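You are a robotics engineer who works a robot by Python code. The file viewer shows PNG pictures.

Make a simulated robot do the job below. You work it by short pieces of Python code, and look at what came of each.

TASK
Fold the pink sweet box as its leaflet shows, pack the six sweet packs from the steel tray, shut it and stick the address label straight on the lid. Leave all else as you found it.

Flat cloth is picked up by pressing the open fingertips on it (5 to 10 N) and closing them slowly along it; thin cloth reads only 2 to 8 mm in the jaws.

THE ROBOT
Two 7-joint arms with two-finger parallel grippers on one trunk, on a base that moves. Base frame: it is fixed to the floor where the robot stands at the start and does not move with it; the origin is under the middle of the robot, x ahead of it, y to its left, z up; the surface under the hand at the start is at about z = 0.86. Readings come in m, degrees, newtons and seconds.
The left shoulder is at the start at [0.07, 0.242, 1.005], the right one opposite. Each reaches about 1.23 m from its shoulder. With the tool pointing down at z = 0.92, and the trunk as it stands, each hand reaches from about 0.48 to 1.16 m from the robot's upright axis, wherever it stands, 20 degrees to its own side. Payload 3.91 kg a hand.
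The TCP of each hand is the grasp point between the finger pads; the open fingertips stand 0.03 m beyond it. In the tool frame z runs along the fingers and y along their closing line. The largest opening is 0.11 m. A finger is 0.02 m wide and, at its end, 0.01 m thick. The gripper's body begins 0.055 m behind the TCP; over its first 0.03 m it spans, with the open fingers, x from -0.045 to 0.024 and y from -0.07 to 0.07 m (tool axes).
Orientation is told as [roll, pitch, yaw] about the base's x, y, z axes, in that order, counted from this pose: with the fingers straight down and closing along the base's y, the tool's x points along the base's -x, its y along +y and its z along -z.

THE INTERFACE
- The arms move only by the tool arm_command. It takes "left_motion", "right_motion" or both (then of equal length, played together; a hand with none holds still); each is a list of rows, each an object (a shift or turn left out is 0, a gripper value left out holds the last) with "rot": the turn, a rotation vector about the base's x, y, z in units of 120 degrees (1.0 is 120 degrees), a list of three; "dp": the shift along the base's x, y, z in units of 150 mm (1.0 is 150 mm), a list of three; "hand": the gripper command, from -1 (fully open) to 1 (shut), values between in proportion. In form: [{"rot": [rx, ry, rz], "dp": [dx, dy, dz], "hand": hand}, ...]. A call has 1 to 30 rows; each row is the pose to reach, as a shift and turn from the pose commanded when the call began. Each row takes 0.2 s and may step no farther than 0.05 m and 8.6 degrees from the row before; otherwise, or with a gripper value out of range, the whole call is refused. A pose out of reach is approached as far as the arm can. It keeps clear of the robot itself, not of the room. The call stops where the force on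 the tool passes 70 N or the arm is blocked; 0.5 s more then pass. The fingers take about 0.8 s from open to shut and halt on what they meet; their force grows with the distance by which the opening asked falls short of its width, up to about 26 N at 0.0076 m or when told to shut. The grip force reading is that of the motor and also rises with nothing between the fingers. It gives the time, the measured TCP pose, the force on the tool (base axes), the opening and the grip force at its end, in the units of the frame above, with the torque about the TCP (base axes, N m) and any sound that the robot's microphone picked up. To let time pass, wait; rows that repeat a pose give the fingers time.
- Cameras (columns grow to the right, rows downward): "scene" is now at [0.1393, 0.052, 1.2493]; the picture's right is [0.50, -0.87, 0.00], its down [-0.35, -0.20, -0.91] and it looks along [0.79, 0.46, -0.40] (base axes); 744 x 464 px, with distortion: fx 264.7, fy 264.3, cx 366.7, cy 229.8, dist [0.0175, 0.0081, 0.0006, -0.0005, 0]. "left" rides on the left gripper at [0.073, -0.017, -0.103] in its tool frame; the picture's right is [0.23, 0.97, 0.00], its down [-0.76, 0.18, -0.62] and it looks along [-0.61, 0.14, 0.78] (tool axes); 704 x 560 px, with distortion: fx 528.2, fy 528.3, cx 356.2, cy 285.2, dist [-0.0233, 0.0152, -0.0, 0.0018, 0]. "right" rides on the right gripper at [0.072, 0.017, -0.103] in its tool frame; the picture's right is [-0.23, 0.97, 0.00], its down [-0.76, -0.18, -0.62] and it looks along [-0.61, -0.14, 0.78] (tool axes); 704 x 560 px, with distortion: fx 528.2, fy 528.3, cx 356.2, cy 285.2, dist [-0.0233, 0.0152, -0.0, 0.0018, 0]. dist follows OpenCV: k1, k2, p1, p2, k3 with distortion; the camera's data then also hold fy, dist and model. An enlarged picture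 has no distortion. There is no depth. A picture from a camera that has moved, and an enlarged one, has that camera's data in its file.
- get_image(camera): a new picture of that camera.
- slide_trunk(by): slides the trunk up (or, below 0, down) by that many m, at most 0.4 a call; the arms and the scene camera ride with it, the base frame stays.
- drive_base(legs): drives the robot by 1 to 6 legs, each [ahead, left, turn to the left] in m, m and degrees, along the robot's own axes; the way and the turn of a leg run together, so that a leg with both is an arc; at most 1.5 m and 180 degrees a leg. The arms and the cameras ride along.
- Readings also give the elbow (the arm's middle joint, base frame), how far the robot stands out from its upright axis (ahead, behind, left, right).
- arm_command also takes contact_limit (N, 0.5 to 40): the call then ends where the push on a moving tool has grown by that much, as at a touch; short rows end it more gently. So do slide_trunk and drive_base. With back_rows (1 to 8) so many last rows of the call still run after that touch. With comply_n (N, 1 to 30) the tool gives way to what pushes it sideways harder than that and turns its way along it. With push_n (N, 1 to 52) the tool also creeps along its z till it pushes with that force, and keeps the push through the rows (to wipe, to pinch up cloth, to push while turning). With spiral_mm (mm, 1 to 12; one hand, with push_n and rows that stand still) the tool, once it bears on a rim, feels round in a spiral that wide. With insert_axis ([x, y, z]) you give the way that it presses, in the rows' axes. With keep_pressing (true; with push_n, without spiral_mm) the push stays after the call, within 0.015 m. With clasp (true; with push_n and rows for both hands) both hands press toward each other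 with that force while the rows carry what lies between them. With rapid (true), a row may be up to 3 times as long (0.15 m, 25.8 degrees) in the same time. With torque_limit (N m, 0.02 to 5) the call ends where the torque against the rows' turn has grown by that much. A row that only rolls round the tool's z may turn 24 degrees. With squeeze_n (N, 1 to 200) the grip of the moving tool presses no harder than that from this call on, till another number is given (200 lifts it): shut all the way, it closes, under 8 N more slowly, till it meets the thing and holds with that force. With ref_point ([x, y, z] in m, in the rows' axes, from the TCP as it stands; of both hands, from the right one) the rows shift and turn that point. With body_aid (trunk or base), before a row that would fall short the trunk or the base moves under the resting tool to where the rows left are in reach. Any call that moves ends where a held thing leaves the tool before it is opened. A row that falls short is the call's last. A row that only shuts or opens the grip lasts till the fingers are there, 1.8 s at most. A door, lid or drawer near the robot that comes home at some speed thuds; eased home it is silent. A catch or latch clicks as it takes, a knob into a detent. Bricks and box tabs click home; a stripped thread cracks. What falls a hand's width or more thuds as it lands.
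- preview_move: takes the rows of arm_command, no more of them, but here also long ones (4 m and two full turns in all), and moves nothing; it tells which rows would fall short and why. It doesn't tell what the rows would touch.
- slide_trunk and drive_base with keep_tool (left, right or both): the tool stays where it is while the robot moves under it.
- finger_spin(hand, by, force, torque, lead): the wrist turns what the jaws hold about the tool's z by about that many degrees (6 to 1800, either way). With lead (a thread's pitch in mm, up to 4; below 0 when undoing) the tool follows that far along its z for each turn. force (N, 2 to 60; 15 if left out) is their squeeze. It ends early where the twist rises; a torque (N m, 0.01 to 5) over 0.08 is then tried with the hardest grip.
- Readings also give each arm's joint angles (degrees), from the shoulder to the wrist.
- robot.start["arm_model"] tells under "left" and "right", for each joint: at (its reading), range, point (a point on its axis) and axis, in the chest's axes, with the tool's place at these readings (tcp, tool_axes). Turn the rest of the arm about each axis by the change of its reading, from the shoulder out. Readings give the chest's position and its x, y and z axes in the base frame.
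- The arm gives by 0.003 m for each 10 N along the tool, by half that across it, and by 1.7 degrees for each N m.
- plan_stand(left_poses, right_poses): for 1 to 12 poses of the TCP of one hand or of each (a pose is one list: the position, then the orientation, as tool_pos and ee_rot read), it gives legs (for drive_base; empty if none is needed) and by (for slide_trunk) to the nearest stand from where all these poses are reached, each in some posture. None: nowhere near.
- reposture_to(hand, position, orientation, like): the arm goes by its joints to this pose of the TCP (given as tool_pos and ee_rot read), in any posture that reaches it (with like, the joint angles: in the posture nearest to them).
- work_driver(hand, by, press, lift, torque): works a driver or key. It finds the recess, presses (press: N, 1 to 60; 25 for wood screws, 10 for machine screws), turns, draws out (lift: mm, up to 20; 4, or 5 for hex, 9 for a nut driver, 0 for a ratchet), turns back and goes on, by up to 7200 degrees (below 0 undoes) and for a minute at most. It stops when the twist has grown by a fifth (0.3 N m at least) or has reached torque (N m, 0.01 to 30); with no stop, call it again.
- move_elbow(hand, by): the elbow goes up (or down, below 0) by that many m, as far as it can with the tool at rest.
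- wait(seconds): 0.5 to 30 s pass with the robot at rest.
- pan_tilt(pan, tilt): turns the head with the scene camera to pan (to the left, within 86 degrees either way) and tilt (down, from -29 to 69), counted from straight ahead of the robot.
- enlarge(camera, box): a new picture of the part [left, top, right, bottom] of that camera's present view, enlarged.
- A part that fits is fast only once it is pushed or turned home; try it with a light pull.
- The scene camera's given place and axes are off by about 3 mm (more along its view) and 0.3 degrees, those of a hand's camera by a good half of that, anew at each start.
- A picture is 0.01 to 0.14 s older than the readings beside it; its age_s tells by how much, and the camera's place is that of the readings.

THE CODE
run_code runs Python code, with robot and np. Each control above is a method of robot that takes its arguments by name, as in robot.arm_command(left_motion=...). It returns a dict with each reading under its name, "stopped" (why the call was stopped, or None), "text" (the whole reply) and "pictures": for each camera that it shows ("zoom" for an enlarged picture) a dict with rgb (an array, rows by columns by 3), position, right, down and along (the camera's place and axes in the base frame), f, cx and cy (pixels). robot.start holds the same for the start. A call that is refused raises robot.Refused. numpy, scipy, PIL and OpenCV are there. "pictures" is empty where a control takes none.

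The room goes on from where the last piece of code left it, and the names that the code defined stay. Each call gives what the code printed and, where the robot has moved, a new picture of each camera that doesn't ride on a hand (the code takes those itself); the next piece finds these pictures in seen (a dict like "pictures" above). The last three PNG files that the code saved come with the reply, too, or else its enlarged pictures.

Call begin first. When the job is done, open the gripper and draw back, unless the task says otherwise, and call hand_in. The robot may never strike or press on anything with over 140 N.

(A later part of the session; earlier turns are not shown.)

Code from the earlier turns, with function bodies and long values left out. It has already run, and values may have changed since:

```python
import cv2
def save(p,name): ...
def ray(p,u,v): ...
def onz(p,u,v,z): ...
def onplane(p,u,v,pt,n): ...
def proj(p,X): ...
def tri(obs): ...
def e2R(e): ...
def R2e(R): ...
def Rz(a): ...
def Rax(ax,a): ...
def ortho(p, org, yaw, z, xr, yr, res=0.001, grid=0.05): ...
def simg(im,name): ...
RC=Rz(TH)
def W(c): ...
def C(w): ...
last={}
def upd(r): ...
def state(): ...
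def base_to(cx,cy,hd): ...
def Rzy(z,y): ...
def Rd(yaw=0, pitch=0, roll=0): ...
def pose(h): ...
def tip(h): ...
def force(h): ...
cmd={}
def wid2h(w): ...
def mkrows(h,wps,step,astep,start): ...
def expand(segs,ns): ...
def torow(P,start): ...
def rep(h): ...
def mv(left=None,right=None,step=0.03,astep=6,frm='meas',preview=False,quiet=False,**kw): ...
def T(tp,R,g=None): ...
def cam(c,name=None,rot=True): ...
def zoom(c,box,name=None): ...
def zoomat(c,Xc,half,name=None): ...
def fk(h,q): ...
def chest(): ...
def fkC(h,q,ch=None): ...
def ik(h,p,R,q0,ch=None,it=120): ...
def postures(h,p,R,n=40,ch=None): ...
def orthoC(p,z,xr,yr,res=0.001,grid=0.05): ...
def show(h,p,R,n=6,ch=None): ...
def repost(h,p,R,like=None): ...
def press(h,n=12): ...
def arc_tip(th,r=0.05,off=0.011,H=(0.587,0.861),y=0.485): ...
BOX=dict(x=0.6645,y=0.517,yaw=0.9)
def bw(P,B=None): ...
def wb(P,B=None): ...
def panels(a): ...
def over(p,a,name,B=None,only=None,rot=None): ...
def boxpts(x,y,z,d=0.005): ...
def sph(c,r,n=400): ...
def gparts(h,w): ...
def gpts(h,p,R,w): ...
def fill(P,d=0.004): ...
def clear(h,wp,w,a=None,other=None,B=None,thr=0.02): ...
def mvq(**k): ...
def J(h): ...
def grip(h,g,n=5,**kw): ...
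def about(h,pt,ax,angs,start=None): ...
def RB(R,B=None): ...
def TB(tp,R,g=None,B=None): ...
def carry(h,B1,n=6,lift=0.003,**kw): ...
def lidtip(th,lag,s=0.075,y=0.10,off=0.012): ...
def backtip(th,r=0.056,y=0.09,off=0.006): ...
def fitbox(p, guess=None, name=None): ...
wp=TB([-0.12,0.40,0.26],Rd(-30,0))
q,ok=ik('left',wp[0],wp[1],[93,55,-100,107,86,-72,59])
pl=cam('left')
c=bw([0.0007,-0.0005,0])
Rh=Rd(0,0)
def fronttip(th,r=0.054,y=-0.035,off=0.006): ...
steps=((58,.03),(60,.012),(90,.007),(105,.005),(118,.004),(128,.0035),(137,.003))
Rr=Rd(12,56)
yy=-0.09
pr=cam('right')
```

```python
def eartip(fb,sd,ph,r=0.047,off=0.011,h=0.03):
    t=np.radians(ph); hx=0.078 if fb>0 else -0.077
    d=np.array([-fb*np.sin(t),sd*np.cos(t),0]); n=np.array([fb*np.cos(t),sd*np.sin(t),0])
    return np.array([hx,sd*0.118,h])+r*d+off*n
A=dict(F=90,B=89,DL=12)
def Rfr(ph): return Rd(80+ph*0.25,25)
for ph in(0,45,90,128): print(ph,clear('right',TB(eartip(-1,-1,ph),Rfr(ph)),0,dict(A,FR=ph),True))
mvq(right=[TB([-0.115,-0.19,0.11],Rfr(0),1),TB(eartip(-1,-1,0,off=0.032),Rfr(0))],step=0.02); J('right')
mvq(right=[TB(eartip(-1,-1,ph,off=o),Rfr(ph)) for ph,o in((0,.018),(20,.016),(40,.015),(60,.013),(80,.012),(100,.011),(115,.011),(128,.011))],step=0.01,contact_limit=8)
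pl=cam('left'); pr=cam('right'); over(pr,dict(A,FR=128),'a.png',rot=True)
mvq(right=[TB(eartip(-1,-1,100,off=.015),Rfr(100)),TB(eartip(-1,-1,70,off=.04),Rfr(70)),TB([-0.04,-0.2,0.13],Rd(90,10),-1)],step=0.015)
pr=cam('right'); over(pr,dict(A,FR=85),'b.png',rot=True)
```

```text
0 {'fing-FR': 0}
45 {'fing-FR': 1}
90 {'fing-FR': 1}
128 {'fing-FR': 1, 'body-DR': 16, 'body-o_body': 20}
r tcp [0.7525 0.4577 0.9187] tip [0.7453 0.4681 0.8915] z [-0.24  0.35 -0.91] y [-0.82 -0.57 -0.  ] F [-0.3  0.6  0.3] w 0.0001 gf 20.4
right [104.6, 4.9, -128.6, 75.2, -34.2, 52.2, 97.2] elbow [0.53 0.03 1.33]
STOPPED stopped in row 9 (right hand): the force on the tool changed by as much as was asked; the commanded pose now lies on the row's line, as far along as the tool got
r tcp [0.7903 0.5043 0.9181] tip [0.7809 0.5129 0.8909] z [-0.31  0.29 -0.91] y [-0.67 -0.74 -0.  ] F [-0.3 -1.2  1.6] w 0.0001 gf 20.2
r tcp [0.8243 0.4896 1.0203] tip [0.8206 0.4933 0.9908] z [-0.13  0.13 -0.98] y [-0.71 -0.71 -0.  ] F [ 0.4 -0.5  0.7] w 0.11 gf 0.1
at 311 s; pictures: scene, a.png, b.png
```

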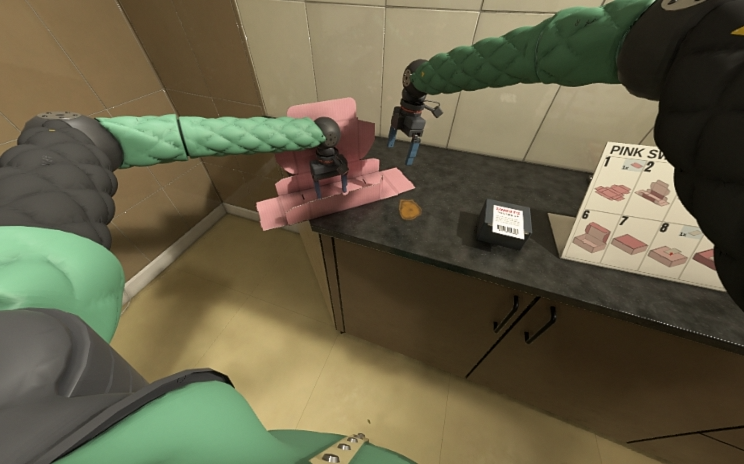

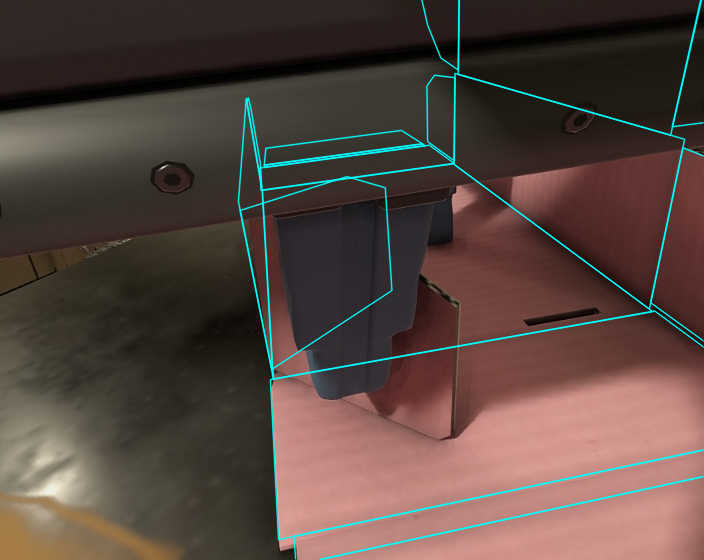

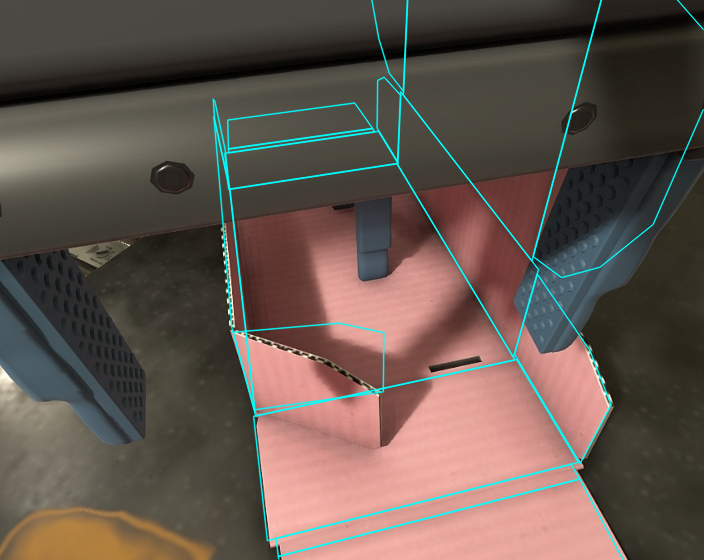

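```python
def sweep(h,wps,labels=None,lim=10,step=0.008,**kw):
    for i,w in enumerate(wps):
        r=mvq(**{h:[w]},step=step,contact_limit=lim,quiet=True,**kw)
        print(labels[i] if labels is not None else i,wb(tip(h)).round(4),'F',(Rz(-BOX['yaw'])@force(h)).round(1),'w',last[h+'_width'])
        if r['stopped']: return False
    return True
mvq(right=[TB(eartip(-1,-1,55,off=0.035,h=0.1),Rfr(60),1),TB(eartip(-1,-1,55,off=0.035),Rfr(60))],step=0.02)
S=((60,.014),(80,.012),(100,.011),(115,.011),(130,.011))
ok=sweep('right',[TB(eartip(-1,-1,ph,off=o),Rfr(ph)) for ph,o in S],S)
pr=cam('right'); over(pr,dict(A,FR=130),'a.png',rot=True)
if ok:
    mvq(right=[TB(eartip(-1,-1,100,off=.015),Rfr(100)),TB(eartip(-1,-1,75,off=.035),Rfr(70)),TB([-0.04,-0.17,0.13],Rd(90,0),-1)],step=0.015)
    pr=cam('right'); over(pr,dict(A,FR=85),'b.png',rot=True)
```

```text
r tcp [0.7957 0.4904 0.9198] tip [0.7859 0.4986 0.8926] z [-0.33  0.27 -0.91] y [-0.64 -0.77  0.  ] F [ 0.2 -0.6  0.7] w 0.0002 gf 20.3
(60, 0.014) [-0.0433 -0.1545  0.0285] F [-1.3 -1.5 -0.1] w 0.0002
(80, 0.012) [-0.0324 -0.1383  0.0302] F [-0.9 -0.2  0.1] w 0.0002
(100, 0.011) [-0.0286 -0.1196  0.0299] F [ 0.3 -0.5  0.8] w 0.0002
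(115, 0.011) [-0.0294 -0.1106  0.0298] F [ 0.5 -1.2 -0.2] w 0.0002
(130, 0.011) [-0.0332 -0.0952  0.0312] F [ 0.3 -2.6 -0.9] w 0.0002
r tcp [0.7968 0.5123 1.0207] tip [0.7968 0.5126 0.9907] z [-0.    0.01 -1.  ] y [-0.7  -0.71 -0.  ] F [ 0.1 -0.  -0.4] w 0.1094 gf 0.1
at 321 s; pictures: scene, a.png, b.png
```

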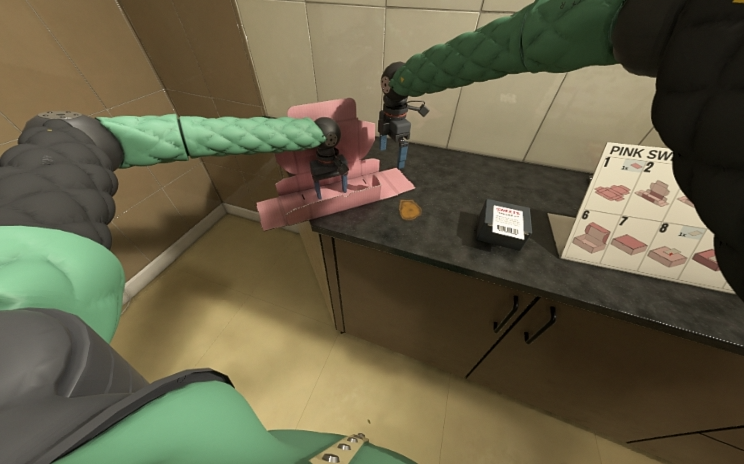

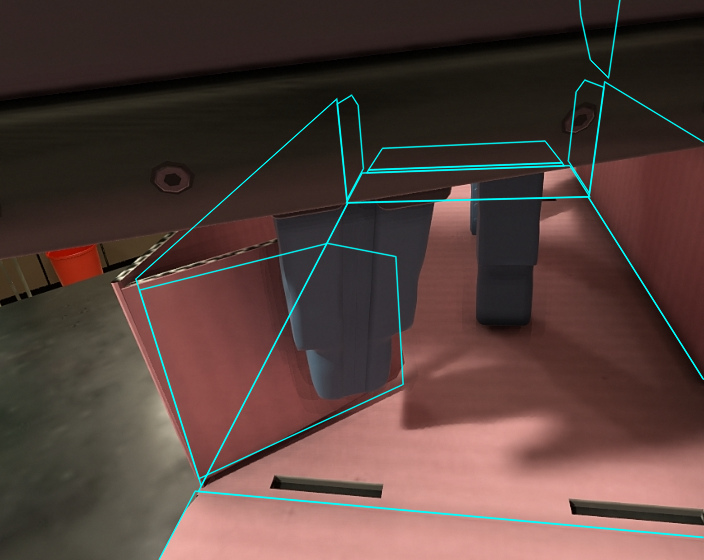

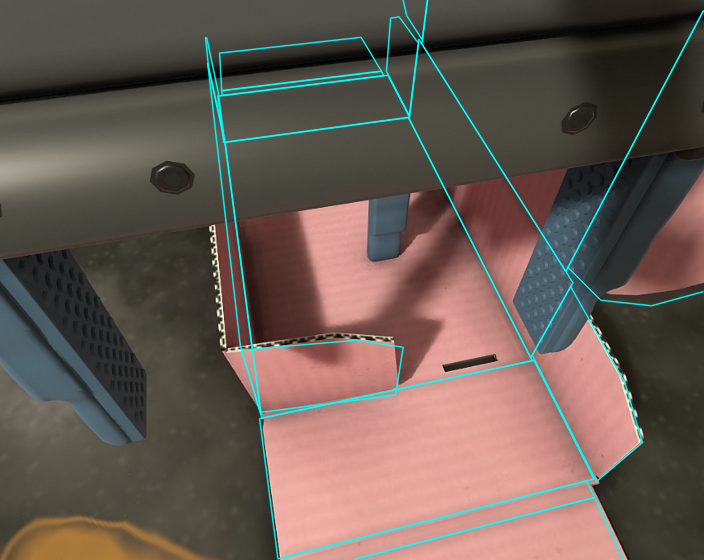

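```python
mvq(left=[TB([0.008,0.02,0.025],Rd(0,0))])
r=upd(robot.drive_base(legs=[[0.15,0,0]],keep_tool='both')); print(r['stopped'],C([*r['robot x, y, heading'][:2],0])); rep('left');rep('right');J('left');J('right')
mvq(left=[TB([0.005,0.03,0.008],Rd(0,0))]); press('left',20)
A.update(F=87,FR=88)
def Rbr(ph): return Rd(92-ph*0.33,48)
for ph,o in((0,.03),(0,.016),(30,.015),(60,.013),(90,.011),(130,.009)): 
    wp=TB(eartip(1,-1,ph,off=o),Rbr(ph)); print(ph,clear('right',wp,0,dict(A,BR=ph),True),ik('right',wp[0],wp[1],last['right_joint angles'])[0].round())
```

```text
l tcp [0.6964 0.6821 0.9095] tip [0.6965 0.6822 0.8795] z [ 0.  0. -1.] y [-0.71  0.71 -0.  ] F [-0.5 -0.2 -0.3] w 0.0798 gf 0.1
None [0.0801 0.281  0.    ]
l tcp [0.6965 0.6791 0.9079] tip [0.6966 0.6791 0.8779] z [ 0.  0. -1.] y [-0.7   0.71 -0.  ] F [ 0.   0.1 -0.3] w 0.0798 gf 0.0
r tcp [0.7961 0.5093 1.0204] tip [0.796  0.5095 0.9904] z [-0.    0.01 -1.  ] y [-0.7  -0.71 -0.  ] F [0.3 0.3 1. ] w 0.1094 gf 0.1
left [82.2, 71.5, -95.0, 121.6, 80.6, -80.7, 95.2] elbow [0.34 1.03 1.19]
right [119.6, -2.4, -126.7, 90.4, -54.5, 56.6, 117.6] elbow [0.63 0.1  1.47]
l tcp [0.687  0.6872 0.8987] tip [0.6871 0.6872 0.8687] z [ 0.  0. -1.] y [-0.7   0.71 -0.  ] F [0.5 0.3 0.2] w 0.0798 gf 0.2
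None
l tcp [0.686  0.6866 0.8929] tip [0.686  0.6866 0.8629] z [ 0.  0. -1.] y [-0.71  0.71  0.  ] F [-2.8 -0.6 21.5] w 0.0798 gf 0.0
0 {'fing-BR': 14} [  84.   -9. -107.   40.  -32.   79.   80.]
0 {'fing-BR': 1} [  85.   -7. -107.   45.  -32.   77.   81.]
30 {'fing-BR': 4} [  87.    1. -108.   60.  -33.   63.   91.]
60 {'fing-BR': 1} [  88.    6. -109.   72.  -35.   49.  102.]
90 {'fing-BR': 0} [  91.    8. -112.   81.  -39.   36.  114.]
130 {'fing-FR': 4, 'fing-BR': 2, 'body-F': 10, 'body-FR': 3, 'body-DR': 12} [  97.    5. -119.   88.  -44.   19.  134.]
at 327 s; pictures: scene
```

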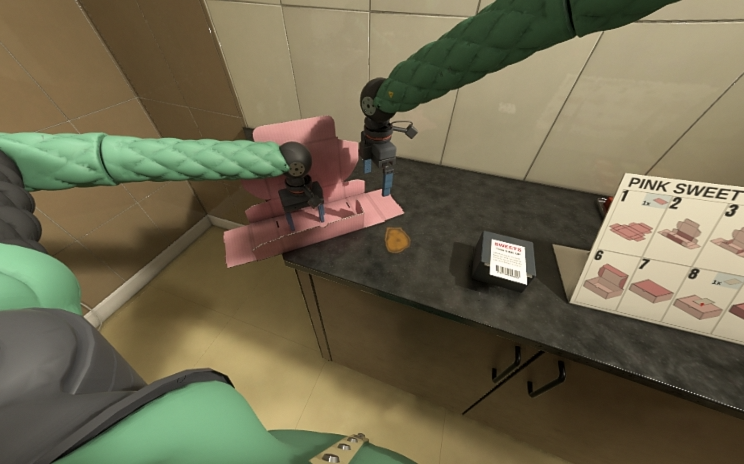

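```python
res=[]
for hd in(40,50,60,70):
  for pt in(35,45,55,65):
    for hh in(0.03,0.042):
        c=clear('right',TB(eartip(1,-1,128,r=0.044,off=.009,h=hh),Rd(hd,pt)),0,dict(A,BR=128),True,thr=0.025)
        m=min([v for k,v in c.items() if k not in('fing-BR',)]+[25]); res.append((m,hd,pt,hh,c))
for x in sorted(res,key=lambda a:-a[0])[:6]: print(x)
```

```text
(15, 40, 45, 0.042, {'fing-FR': 15, 'fing-BR': 1, 'body-F': 22, 'body-FR': 20, 'body-DR': 18})
(8, 60, 55, 0.03, {'fing-base': 22, 'fing-FR': 12, 'fing-BR': 2, 'fing-SR': 25, 'fing-counter': 23, 'body-F': 22, 'body-FR': 11, 'body-DR': 8, 'cam-IR': 19, 'cam-counter': 20})
(7, 40, 45, 0.03, {'fing-base': 23, 'fing-FR': 7, 'fing-BR': 0, 'fing-SR': 25, 'fing-counter': 24, 'body-F': 14, 'body-FR': 8, 'body-DR': 18})
(6, 40, 35, 0.03, {'fing-base': 24, 'fing-FR': 16, 'fing-BR': 1, 'body-FR': 20, 'body-DR': 6, 'body-o_body': 16})
(6, 40, 35, 0.042, {'fing-FR': 23, 'fing-BR': 1, 'body-DR': 6, 'body-o_body': 19})
(6, 40, 55, 0.042, {'fing-FR': 7, 'fing-BR': 1, 'body-F': 8, 'body-FR': 6})
at 327 s; pictures: none, as the robot has not moved
```

```python
def Rbr(ph): return Rd(float(np.interp(ph,[0,60,90,110,128],[92,80,64,52,43])),float(np.interp(ph,[0,90,128],[48,48,45])))
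def hb(ph): return float(np.interp(ph,[0,60,110],[0.034,0.034,0.042]))
S=((0,.018),(20,.016),(40,.015),(60,.013),(80,.012),(95,.011),(110,.010),(120,.009),(129,.008))
wps=[TB(eartip(1,-1,ph,r=0.045,off=o,h=hb(ph)),Rbr(ph)) for ph,o in S]
for (ph,o),w in zip(S,wps): print(ph,clear('right',w,0,dict(A,BR=ph),True,thr=0.015))
mvq(right=[TB([0.02,-0.26,0.13],Rd(90,35),1),TB([0.115,-0.24,0.07],Rbr(0)),TB(eartip(1,-1,0,off=0.036,h=0.036),Rbr(0))],step=0.02); J('right')
ok=sweep('right',wps,S)
pr=cam('right'); over(pr,dict(A,BR=129),'a.png',rot=True)
if ok:
    mvq(right=[wps[-3],wps[-5],TB(eartip(1,-1,70,off=.035,h=0.04),Rbr(70)),TB([-0.01,-0.23,0.11],Rd(90,20),-1),TB([-0.02,-0.17,0.13],Rd(90,0),-1)],step=0.015)
    pr=cam('right'); over(pr,dict(A,BR=86),'b.png',rot=True)
```

```text
0 {'fing-BR': 2}
20 {'fing-BR': 4}
40 {'fing-BR': 3}
60 {'fing-BR': 2}
80 {'fing-BR': 1}
95 {'fing-BR': 1}
110 {'fing-FR': 11, 'fing-BR': 1, 'body-DR': 13}
120 {'fing-FR': 10, 'fing-BR': 1, 'body-DR': 14}
129 {'fing-BR': 0, 'body-DR': 14}
r tcp [0.9199 0.6084 0.9159] tip [0.9035 0.6235 0.8959] z [-0.55  0.5  -0.67] y [-0.68 -0.73  0.  ] F [-0.6  0.2  0.9] w 0.0003 gf 20.0
right [85.2, -8.5, -106.7, 41.0, -31.7, 78.5, 81.0] elbow [0.68 0.16 1.17]
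(0, 0.018) [ 0.0971 -0.1618  0.035 ] F [0.9 0.6 0.5] w 0.0003
(20, 0.016) [ 0.0782 -0.1671  0.0337] F [ 0.8 -0.8  0. ] w 0.0003
(40, 0.015) [ 0.0617 -0.1609  0.034 ] F [ 4.2 -1.6 -1.9] w 0.0003
STOPPED stopped in row 3 (right hand): the force on the tool changed by as much as was asked; the commanded pose now lies on the row's line, as far along as the tool got
(60, 0.013) [ 0.053  -0.1585  0.0366] F [-0.2 -1.8  1.4] w 0.0003
at 336 s; pictures: scene, a.png
```

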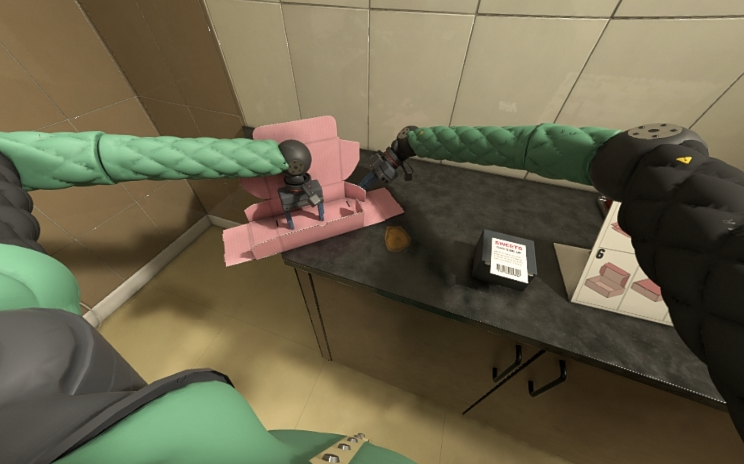

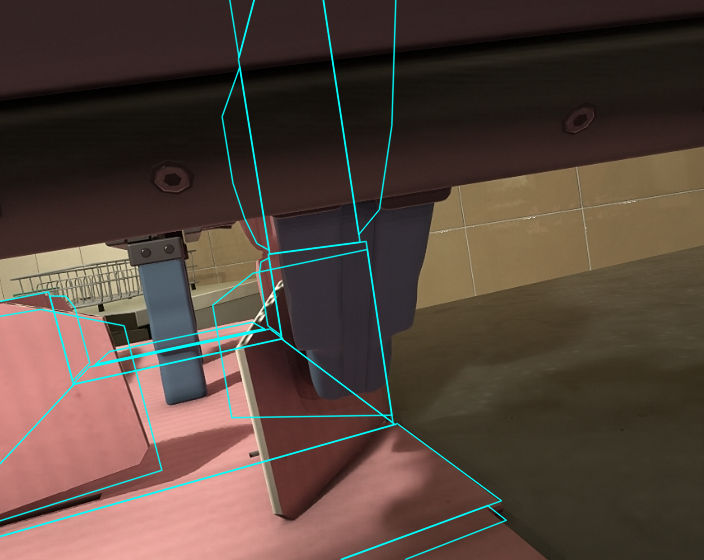

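```python
ok=sweep('right',wps[3:],S[3:],lim=12)
pr=cam('right'); over(pr,dict(A,BR=129),'a.png',rot=True)
if ok:
    mvq(right=[wps[-3],wps[-5],TB(eartip(1,-1,70,off=.035,h=0.04),Rbr(70)),TB([-0.01,-0.23,0.11],Rd(90,20),-1),TB([-0.02,-0.17,0.13],Rd(90,0),-1)],step=0.015)
    pr=cam('right'); over(pr,dict(A,BR=86),'b.png',rot=True)
```

```text
STOPPED stopped in row 2 (right hand): the force on the tool changed by as much as was asked; the commanded pose now lies on the row's line, as far along as the tool got
(60, 0.013) [ 0.0512 -0.1554  0.035 ] F [ 2.9 -0.2  3.4] w 0.0003
at 337 s; pictures: scene, a.png
```

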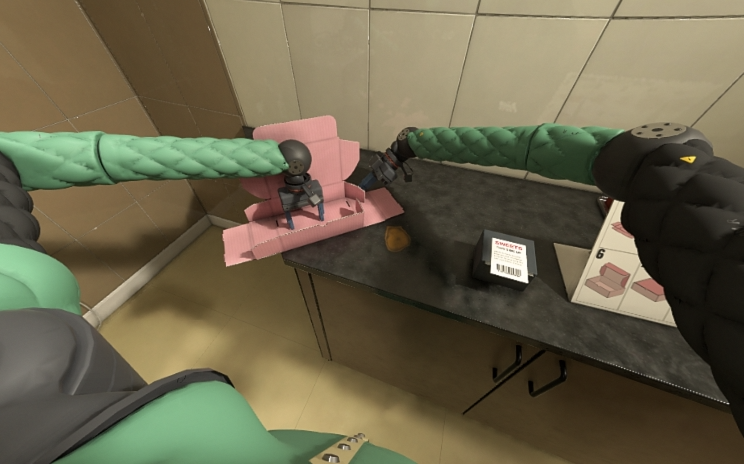

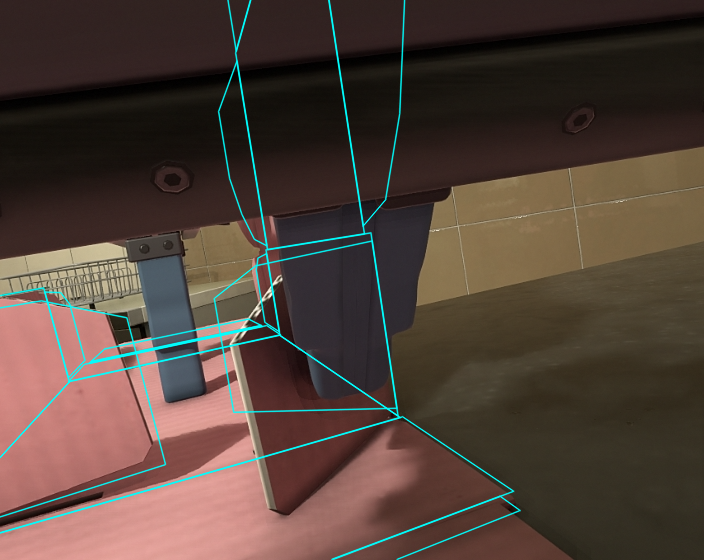

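```python
over(pr,dict(A,B=93,BR=55),'c.png',rot=True,only=['B','BR','lid','DR','SR'])
mvq(right=[TB(eartip(1,-1,35,r=0.05,off=0.02,h=0.034),Rbr(50)),TB(eartip(1,-1,35,r=0.05,off=0.02,h=0.018),Rbr(50))],step=0.01)
S=((45,.014,.019),(60,.013,.024),(75,.012,.029),(90,.011,.034),(105,.010,.039),(118,.009,.042),(129,.008,.043))
wps=[TB(eartip(1,-1,ph,r=0.048,off=o,h=hh),Rbr(ph)) for ph,o,hh in S]
ok=sweep('right',wps,S,lim=12)
pr=cam('right'); over(pr,dict(A,BR=129),'a.png',rot=True)
if ok:
    mvq(right=[wps[-3],wps[-4],TB(eartip(1,-1,70,off=.035,h=0.04),Rbr(70)),TB([-0.01,-0.23,0.11],Rd(90,20),-1),TB([-0.02,-0.17,0.13],Rd(90,0),-1)],step=0.015)
    pr=cam('right'); over(pr,dict(A,BR=86),'b.png',rot=True)
```

```text
r tcp [0.8871 0.5706 0.8972] tip [0.8734 0.5882 0.877 ] z [-0.45  0.59 -0.67] y [-0.79 -0.61  0.01] F [ 0.9 -0.4  0. ] w 0.0003 gf 20.5
(45, 0.014, 0.019) [ 0.0546 -0.1622  0.0192] F [ 0.2  0.5 -0.8] w 0.0003
(60, 0.013, 0.024) [ 0.0438 -0.1518  0.0238] F [ 1.  -0.2 -0.7] w 0.0003
(75, 0.012, 0.029) [ 0.0344 -0.1425  0.0299] F [ 0.1 -0.5 -0.4] w 0.0003
(90, 0.011, 0.034) [ 0.026  -0.1297  0.035 ] F [-0.1 -0.4  0.3] w 0.0003
(105, 0.01, 0.039) [ 0.0312 -0.1142  0.0385] F [-0.2 -1.  -1. ] w 0.0003
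(118, 0.009, 0.042) [ 0.0312 -0.1051  0.0396] F [-0.7 -0.8 -0.7] w 0.0003
(129, 0.008, 0.043) [ 0.0361 -0.0937  0.0438] F [-0.3 -0.3 -0.4] w 0.0003
r tcp [0.8126 0.5286 1.0198] tip [0.8126 0.5286 0.9898] z [-0. -0. -1.] y [-0.71 -0.71  0.  ] F [-0.1  0.2  0.2] w 0.1099 gf 0.0
at 351 s; pictures: scene, c.png, a.png, b.png
```

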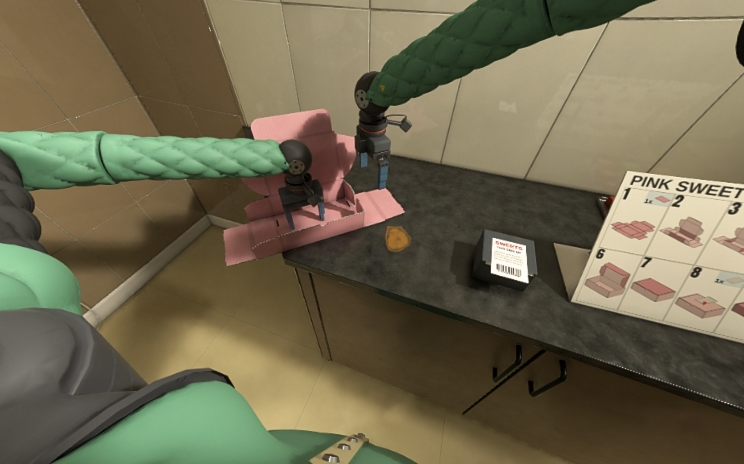

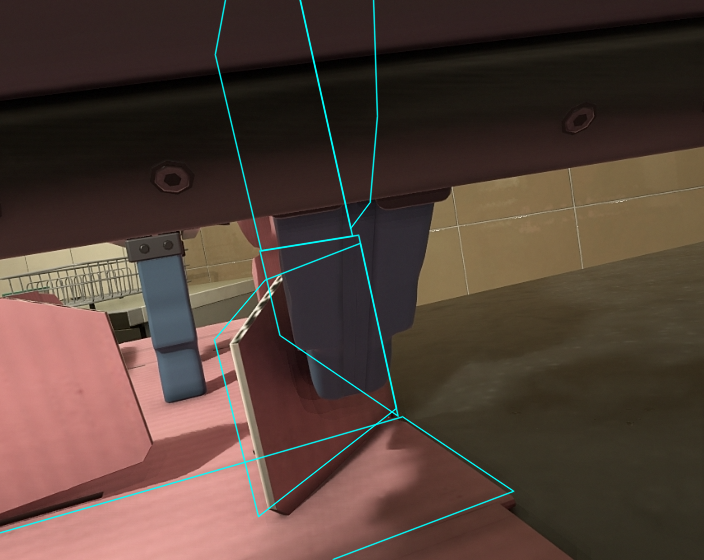

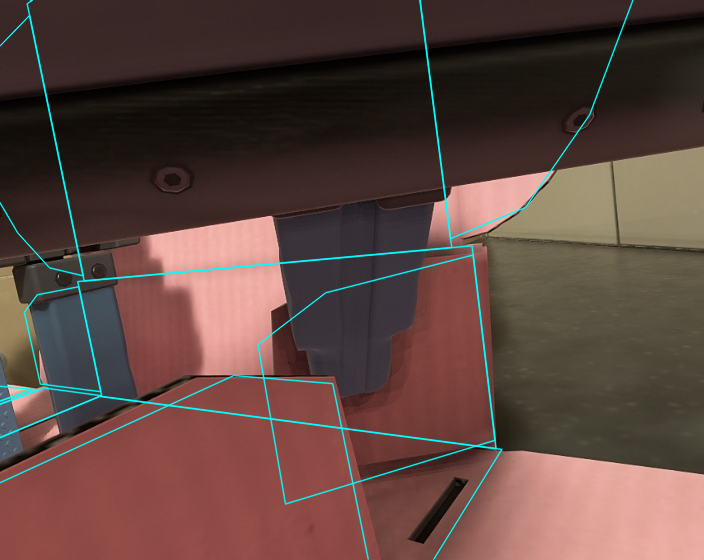

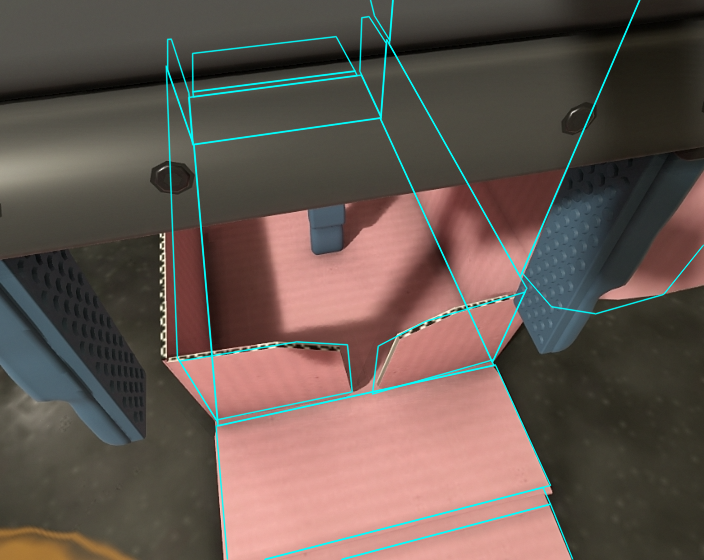

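```python
A.update(F=84,B=85,BR=88)
Rhr=Rd(90,0)
print(clear('right',TB([-0.012,-0.035,0.002],Rhr),0.08,A))
def Rfl(ph): return Rd(-80-ph*0.25,25)
mvq(left=[TB([0.0,0.03,0.11],Rd(0,0)),TB([-0.07,0.2,0.13],Rd(-60,15),1),TB([-0.125,0.19,0.11],Rfl(0))]); J('left')
mvq(right=[TB([-0.015,-0.035,0.12],Rhr,wid2h(0.08)),TB([-0.012,-0.035,0.008],Rhr)],step=0.02); press('right',20); J('right')
S=((0,.020,.017),(15,.018,.017),(30,.016,.018),(45,.015,.020),(60,.013,.023),(75,.012,.026),(90,.011,.029),(105,.011,.031),(118,.011,.032),(130,.011,.032))
wps=[TB(eartip(-1,1,ph,r=0.048,off=o,h=hh),Rfl(ph)) for ph,o,hh in S]
for s,w in list(zip(S,wps))[::3]: print(s,clear('left',w,0,dict(A,FL=s[0]),True))
mvq(left=[TB(eartip(-1,1,0,off=0.04,h=0.02),Rfl(0))],step=0.02)
pl=cam('left'); over(pl,A,'a.png',rot=True)
```

```text
{'fing-base': 2, 'fing-F': 11, 'fing-counter': 3, 'body-F': 19}
  >> ['left hand out of reach, approached as far as the arm can: row 16 (row 16: joint 4 at its end (1 is at the shoulder); short by 0.008 m and 3.0 degrees)']
SHORT ['left'] [array([0.034, 0.035, 0.011])]
l tcp [0.5071 0.7507 1.0093] tip [0.515  0.748  0.9805] z [ 0.26 -0.09 -0.96] y [ 0.3   0.96 -0.01] F [-0.3  1.2 -0.3] w 0.0 gf 20.0
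left [86.1, 103.6, -89.7, 144.9, 80.8, -72.2, 24.6] elbow [0.05 1.06 1.22]
r tcp [0.7209 0.6271 0.8994] tip [0.7207 0.627  0.8694] z [-0. -0. -1.] y [-0.71 -0.71  0.01] F [ 0.6 -0.1  0.4] w 0.0797 gf 0.1
None
r tcp [0.7211 0.6297 0.8921] tip [0.7211 0.6297 0.8621] z [ 0.  0. -1.] y [-0.71 -0.71  0.  ] F [-0.4 -0.4 22.1] w 0.0798 gf 0.2
right [104.4, -11.9, -120.6, 84.1, -70.1, 59.0, 132.3] elbow [0.66 0.19 1.33]
(0, 0.02, 0.017) {'fing-FL': 0, 'fing-SL': 17}
(45, 0.015, 0.02) {'fing-FL': 1, 'fing-SL': 16}
(90, 0.011, 0.029) {'fing-FL': 0}
(130, 0.011, 0.032) {'fing-FL': 2, 'body-DL': 16}
  >> ['left hand out of reach, approached as far as the arm can: row 1 (row 1: joint 4 at its end (1 is at the shoulder); short by 0.01 m and 2.0 degrees)']
SHORT ['left'] [array([0.012, 0.045, 0.093])]
l tcp [0.508  0.7487 1.0014] tip [0.5161 0.7456 0.9727] z [ 0.27 -0.1  -0.96] y [ 0.32  0.95 -0.01] F [-0.3 -0.2 -1.6] w 0.0 gf 20.8
at 360 s; pictures: scene, a.png
```

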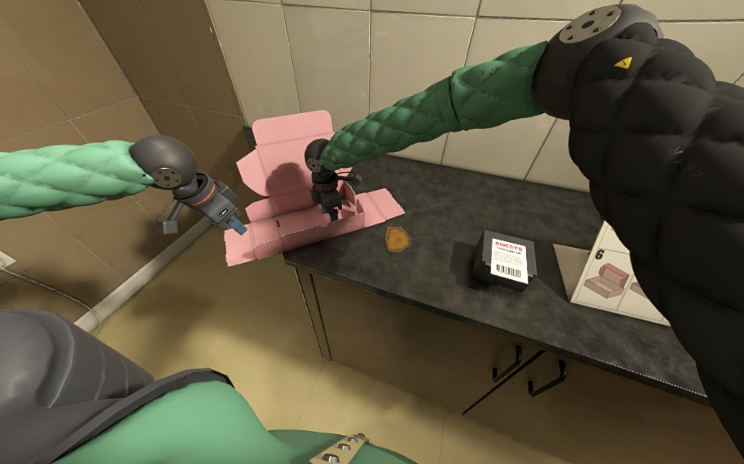

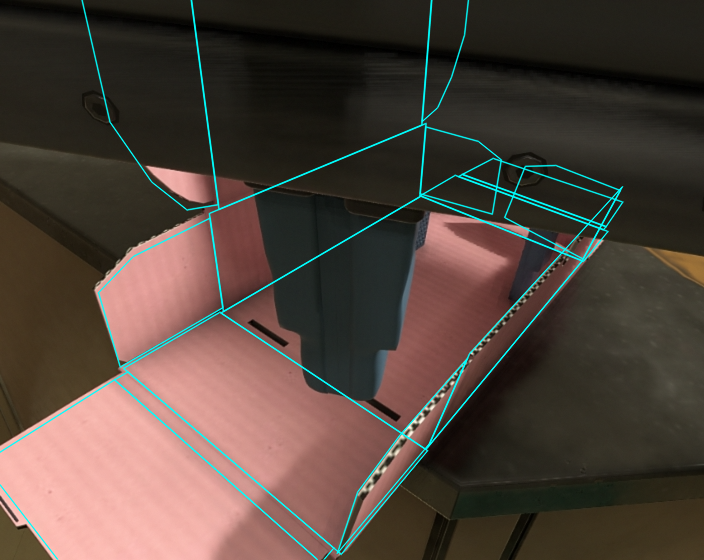

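```python
mvq(right=[TB([-0.012,-0.035,0.02],Rhr)])
r=upd(robot.drive_base(legs=[[-0.13,0,0]],keep_tool='both')); print(r['stopped'],C([*r['robot x, y, heading'][:2],0]))
mvq(right=[TB([-0.012,-0.035,0.008],Rhr)]); press('right',20)
r=mvq(left=[TB([-0.125,0.19,0.11],Rfl(0)),TB(eartip(-1,1,0,off=0.045,h=0.02),Rfl(0))],step=0.02); J('left')
ok=np.linalg.norm(pose('left')[0]-cmd['left'][0])<0.005 and sweep('left',wps,S,lim=12)
pl=cam('left'); over(pl,dict(A,FL=130),'a.png',rot=True)
if ok:
    mvq(left=[wps[-3],TB(eartip(-1,1,75,off=.035),Rfl(70)),TB([-0.03,0.19,0.13],Rd(-90,5),-1)],step=0.015)
    pl=cam('left'); over(pl,dict(A,FL=86),'b.png',rot=True)
```

```text
r tcp [0.7209 0.6275 0.9043] tip [0.7209 0.6275 0.8743] z [-0.  0. -1.] y [-0.71 -0.71  0.  ] F [ 0.6 -0.6  0. ] w 0.0797 gf 0.1
None [-0.0484  0.278   0.    ]
r tcp [0.7208 0.6278 0.8999] tip [0.7207 0.6278 0.8699] z [-0.  0. -1.] y [-0.71 -0.7   0.  ] F [ 0.2 -0.3  0.5] w 0.0797 gf 0.0
None
r tcp [0.7231 0.6288 0.8942] tip [0.7231 0.6288 0.8642] z [ 0.  0. -1.] y [-0.71 -0.7   0.  ] F [-0.8 -2.3 22.3] w 0.0792 gf 0.0
l tcp [0.4939 0.7006 0.9078] tip [0.5045 0.6932 0.8807] z [ 0.35 -0.24 -0.9 ] y [ 0.57  0.82 -0.  ] F [-0.1 -0.1 -0.4] w 0.0 gf 20.4
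left [76.1, 89.0, -94.6, 133.9, 70.2, -52.2, 13.9] elbow [0.06 1.07 1.21]
(0, 0.02, 0.017) [-0.0984  0.1662  0.0167] F [ 0.3 -0.3  0. ] w 0.0
(15, 0.018, 0.017) [-0.0817  0.1696  0.0183] F [-1.6  0.2  0.9] w 0.0
(30, 0.016, 0.018) [-0.0677  0.1674  0.0168] F [-0.7  0.6 -0.7] w 0.0
(45, 0.015, 0.02) [-0.052   0.164   0.0203] F [-1.7  0.4  0.6] w 0.0
(60, 0.013, 0.023) [-0.0428  0.1518  0.0213] F [-1.6  0.3 -1.3] w 0.0
(75, 0.012, 0.026) [-0.0321  0.143   0.0273] F [-0.8  1.4  0. ] w 0.0
(90, 0.011, 0.029) [-0.0296  0.1289  0.0292] F [ 0.6  0.6 -0.3] w 0.0
(105, 0.011, 0.031) [-0.0287  0.1158  0.0304] F [-0.1  0.   0. ] w 0.0
(118, 0.011, 0.032) [-0.0299  0.1059  0.0328] F [0.2 1.  0.6] w 0.0
(130, 0.011, 0.032) [-0.0325  0.0943  0.0309] F [0.3 0.7 0.5] w 0.0
l tcp [0.5483 0.7768 1.0222] tip [0.5503 0.7749 0.9923] z [ 0.07 -0.06 -1.  ] y [0.71 0.7  0.  ] F [ 0.3 -0.1  0.3] w 0.1097 gf 0.1
at 383 s; pictures: scene, a.png, b.png
```

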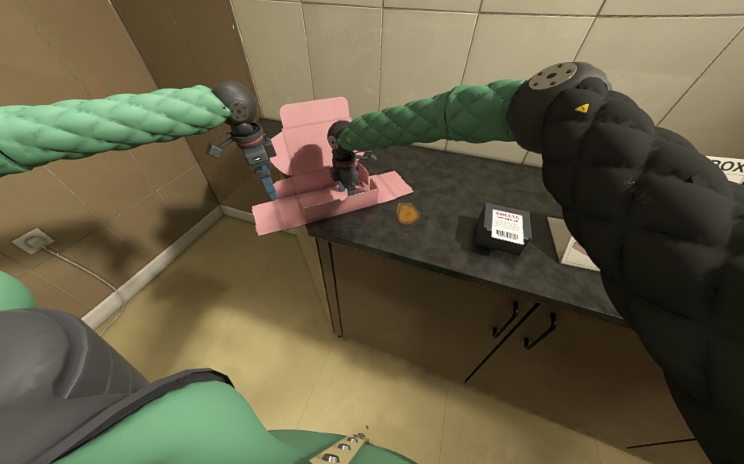

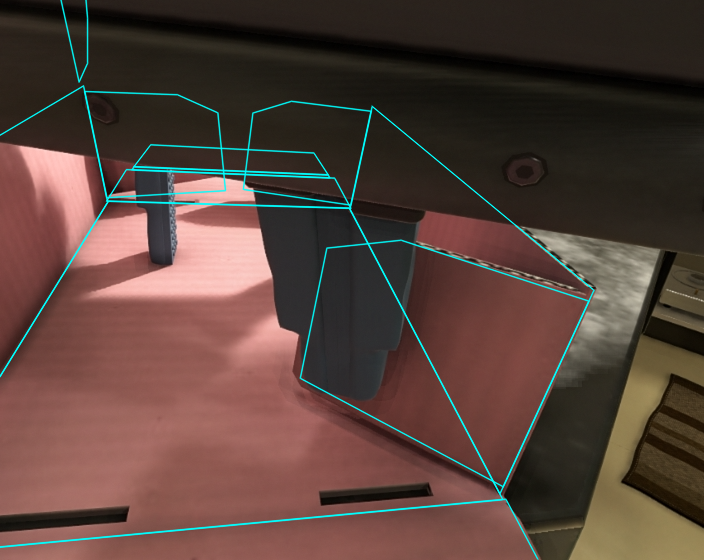

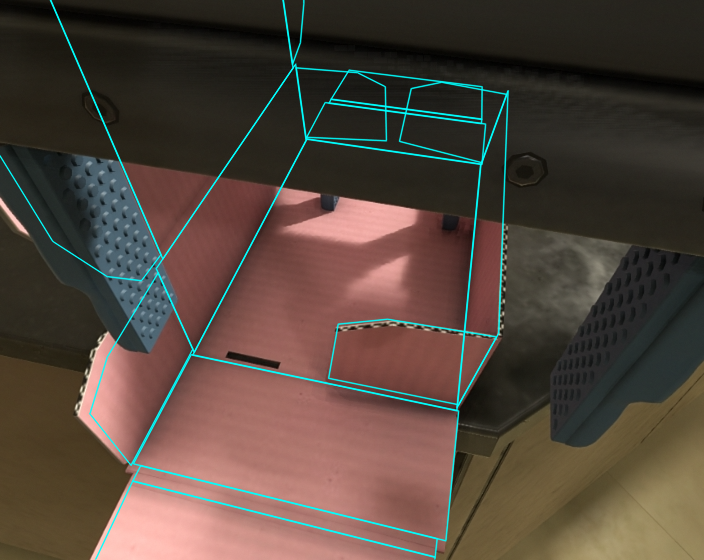

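```python
A.update(F=83,B=79,FL=85)
def Rbl(ph): return Rd(-float(np.interp(ph,[0,60,90,110,128],[92,80,64,52,43])),float(np.interp(ph,[0,90,128],[48,48,45])))
S=((0,.024,.018),(15,.020,.018),(30,.016,.018),(45,.014,.020),(60,.013,.024),(75,.012,.029),(90,.011,.034),(105,.009,.039),(118,.007,.042),(129,.006,.043))
wps=[TB(eartip(1,1,ph,r=0.047,off=o,h=hh),Rbl(ph)) for ph,o,hh in S]
for s,w in list(zip(S,wps))[::3]: print(s,clear('left',w,0,dict(A,BL=s[0]),True))
r=mvq(left=[TB([0.0,0.27,0.12],Rd(-90,35),1),TB([0.125,0.25,0.06],Rbl(0)),TB(eartip(1,1,0,off=0.048,h=0.022),Rbl(0))],step=0.02); J('left')
ok=np.linalg.norm(pose('left')[0]-cmd['left'][0])<0.005 and sweep('left',wps,S,lim=12)
pl=cam('left'); over(pl,dict(A,BL=129),'a.png',rot=True)
if ok:
    mvq(left=[wps[-3],wps[-4],TB(eartip(1,1,70,off=.035,h=0.04),Rbl(70)),TB([-0.01,0.23,0.11],Rd(-90,20),-1),TB([-0.0,0.19,0.14],Rd(-90,5))],step=0.015)
    pl=cam('left'); over(pl,dict(A,BL=86),'b.png',rot=True)
    zoomat('scene',bw([0.02,0,0.08]),90,'c.png')
```

```text
(0, 0.024, 0.018) {'fing-BL': 1, 'fing-SL': 18}
(45, 0.014, 0.02) {'fing-BL': 1, 'fing-SL': 13}
(90, 0.011, 0.034) {'fing-BL': 1}
(129, 0.006, 0.043) {'fing-FL': 19, 'fing-BL': 3, 'body-FL': 18}
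l tcp [0.6615 0.885  0.902 ] tip [0.6767 0.8689 0.8817] z [ 0.5  -0.54 -0.68] y [ 0.73  0.69 -0.  ] F [ 0.   0.  -0.1] w 0.0 gf 20.3
left [74.8, 84.9, -94.0, 98.8, 127.7, -36.3, -59.7] elbow [0.09 1.06 1.2 ]
(0, 0.024, 0.018) [0.1036 0.1637 0.0192] F [-0.2 -0.5 -0.1] w 0.0
(15, 0.02, 0.018) [0.0829 0.1685 0.0172] F [0.8 0.2 0. ] w 0.0
(30, 0.016, 0.018) [0.0697 0.1654 0.019 ] F [ 1.2 -1.  -0.4] w 0.0
(45, 0.014, 0.02) [0.0563 0.1618 0.0196] F [ 1.7  0.  -0.6] w 0.0
(60, 0.013, 0.024) [0.043  0.153  0.0251] F [ 1.6  0.7 -0.3] w 0.0
(75, 0.012, 0.029) [0.0352 0.1425 0.0264] F [0.5 0.8 0. ] w 0.0
(90, 0.011, 0.034) [0.0293 0.1279 0.036 ] F [ 0.2  0.8 -1. ] w 0.0
(105, 0.009, 0.039) [0.0319 0.1142 0.0409] F [-0.1  0.6 -0.2] w 0.0
(118, 0.007, 0.042) [0.0326 0.1036 0.041 ] F [0.6 1.  0.7] w 0.0
(129, 0.006, 0.043) [0.0379 0.0924 0.0423] F [-0.8  1.4  0.2] w 0.0
l tcp [0.5707 0.7994 1.0306] tip [0.5724 0.7975 1.0007] z [ 0.06 -0.06 -1.  ] y [ 0.71  0.71 -0.  ] F [-0.6  0.1  0.3] w 0.1102 gf 0.1
at 404 s; pictures: scene, a.png, b.png, c.png
```

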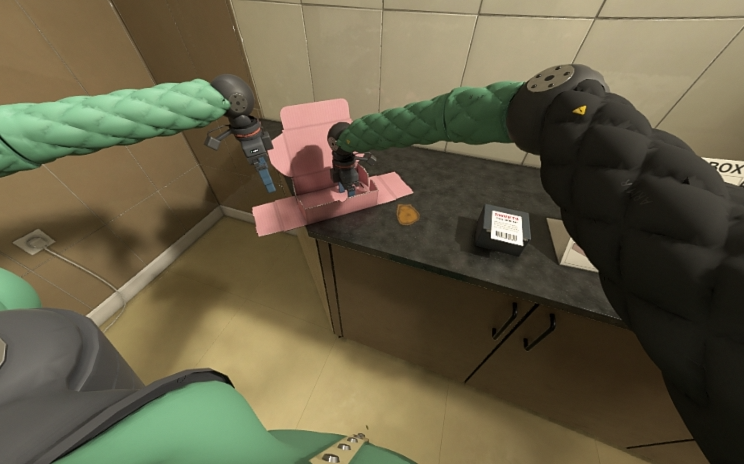

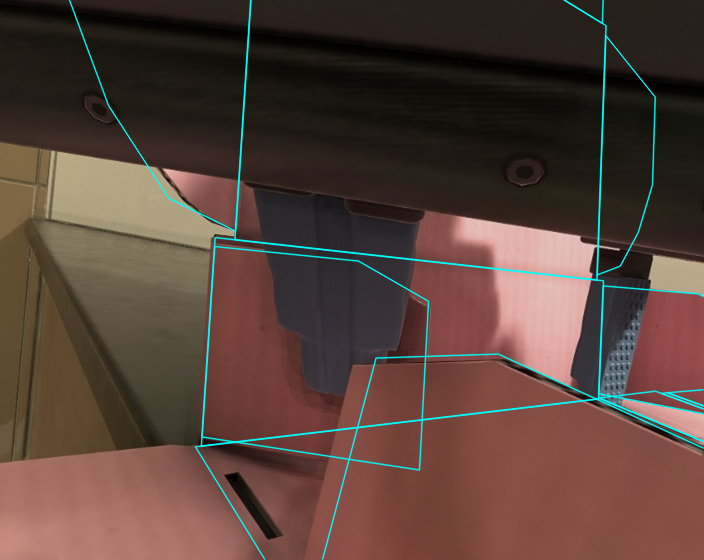

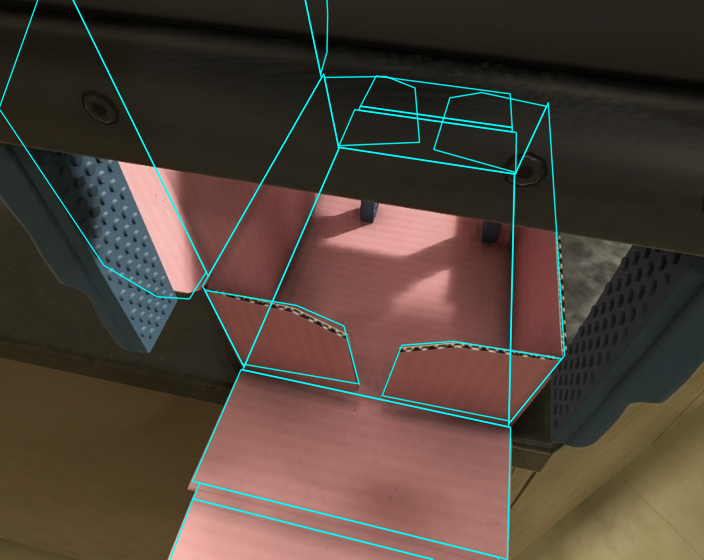

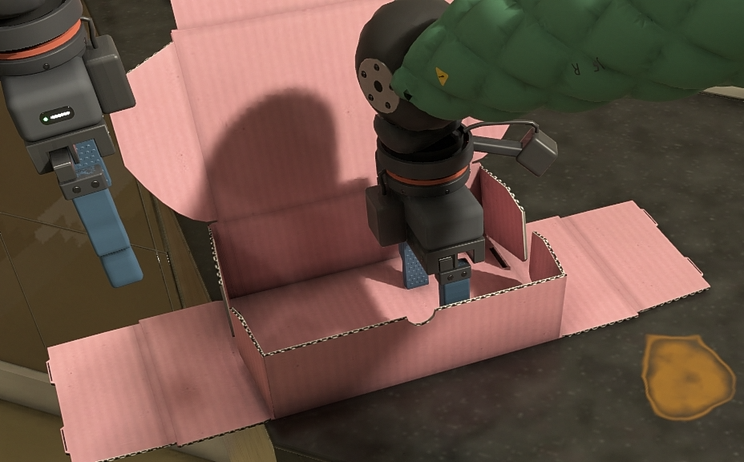

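```python
A.update(F=83,B=78,FL=82,BL=83,FR=82,BR=82)
def Rside(sd,p,flip=False): return Rax([1,0,0],-sd*p)@Rd(180 if flip else 0,0)
def side_wp(sd,th,al,p,r=0.045,x=0.0,flip=False,extra=0):
    t,a,m=np.radians([th,al,(th+al)/2])
    I=np.array([0.12,0])+0.068*np.array([np.cos(t),np.sin(t)])+0.008*np.array([np.cos(m),np.sin(m)])
    n=np.array([np.sin(a),-np.cos(a)]); z=np.array([-np.sin(np.radians(p)),-np.cos(np.radians(p))])
    off=0.0015+0.009*np.sqrt(max(0,1-(n@z)**2))+extra
    P=I+r*np.array([np.cos(a),np.sin(a)])+off*n
    return TB([x,sd*P[0],P[1]],Rside(sd,p,flip))
def jaw_wp(sd,L,Tr,x=0.0,flip=False):
    L,Tr=np.array(L),np.array(Tr); d=Tr-L; w=np.linalg.norm(d); p=np.degrees(np.arctan2(-d[1],d[0])); c=(L+Tr)/2
    return TB([x,sd*c[0],c[1]],Rside(sd,p,flip),wid2h(w))
PH1=((0,0,85),(12,22,85),(27,50,80),(43,78,70),(58,94,60),(74,110,50),(90,128,40))
for th,al,p in PH1:
    w=side_wp(1,th,al,p); print(th,clear('left',w,0,dict(A,SL=th,ML=(al-th)/2,IL=(al-th)/2),True),ik('left',w[0],w[1],last['left_joint angles']))
PH2=(((0.074,0.094),(0.135,0.060)),((0.069,0.073),(0.127,0.047)),((0.071,0.057),(0.1255,0.038)),((0.078,0.042),(0.125,0.031)),((0.089,0.031),(0.1245,0.027)),((0.100,0.026),(0.124,0.025)),((0.110,0.024),(0.124,0.024)))
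for (L,Tr),be in zip(PH2,(-25,0,20,40,60,75,88)):
    w=jaw_wp(1,L,Tr); print(be,clear('left',w,(1-w[2])*0.055,dict(A,SL=90,ML=min(90,(90+be)/1.6),IL=90+be-min(90,(90+be)/1.6)),True))
```

```text
0 {'fing-IL': 0} (array([ 138.3937,  116.9874, -145.    ,  108.3366,  162.    ,  -37.8796,  -19.5218]), False)
12 {'fing-IL': 1} (array([ 136.9457,  115.4658, -145.    ,  109.8394,  162.    ,  -36.9188,  -16.7515]), False)
27 {'fing-IL': 1} (array([ 130.8009,  108.5315, -145.    ,  112.6983,  162.    ,  -31.5573,  -11.7458]), False)
43 {'fing-IL': 1} (array([ 100.9535,   98.0894, -123.0587,  115.9812,  162.    ,  -23.7725,   -2.236 ]), True)
58 {'fing-IL': 1} (array([ 67.6795,  94.4696, -86.535 , 117.7463, 135.2829, -22.9888,  28.6434]), True)
74 {'fing-IL': 1} (array([ 69.2674,  90.0762, -82.3481, 118.0046, 108.6497, -32.1853,  57.4644]), True)
90 {'fing-IL': 1} (array([ 71.7574,  83.9753, -80.7769, 116.7809,  95.7882, -44.179 ,  71.9973]), True)
-25 {'fing-FL': 7, 'fing-BL': 11, 'fing-SL': 15, 'fing-ML': 17, 'fing-IL': 1}
0 {'fing-FL': 1, 'fing-BL': 4, 'fing-SL': 7, 'fing-ML': 15, 'fing-IL': 1}
20 {'fing-FL': 1, 'fing-BL': 2, 'fing-SL': 6, 'fing-ML': 15, 'fing-IL': 1}
40 {'fing-FL': 1, 'fing-BL': 2, 'fing-SL': 5, 'fing-ML': 13, 'fing-IL': 1}
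60 {'fing-FL': 1, 'fing-BL': 1, 'fing-SL': 5, 'fing-ML': 9, 'fing-IL': 1}
75 {'fing-FL': 0, 'fing-BL': 1, 'fing-SL': 4, 'fing-ML': 6, 'fing-IL': 1}
88 {'fing-FL': 1, 'fing-BL': 1, 'fing-SL': 4, 'fing-ML': 3, 'fing-IL': 1}
at 404 s; pictures: none, as the robot has not moved
```

```python
PH1=((0,0,68,.053),(12,22,68,.052),(27,50,66,.048),(43,78,62,.045),(58,94,56,.045),(74,110,48,.045),(90,128,40,.045))
w1=[side_wp(1,th,al,p,r=r) for th,al,p,r in PH1]
pre=[TB([0,0.30,0.12],Rside(1,40),1),TB([0,0.31,-0.03],Rside(1,68)),TB([0,0.25,-0.03],Rside(1,68))]
mv(left=pre+w1,preview=True)
r=mvq(left=pre,step=0.02); J('left')
pl=cam('left'); over(pl,A,'a.png',rot=True)
```

```text
every row is in reach
l tcp [0.5073 0.8574 0.8411] tip [0.5269 0.8378 0.8297] z [ 0.65 -0.65 -0.38] y [-0.27  0.27 -0.93] F [-0.8  1.   0.3] w 0.0001 gf 20.5
left [-16.1, 31.9, 32.4, 109.7, 95.6, -71.8, 28.8] elbow [-0.08  0.82  0.79]
at 413 s; pictures: scene, a.png
```

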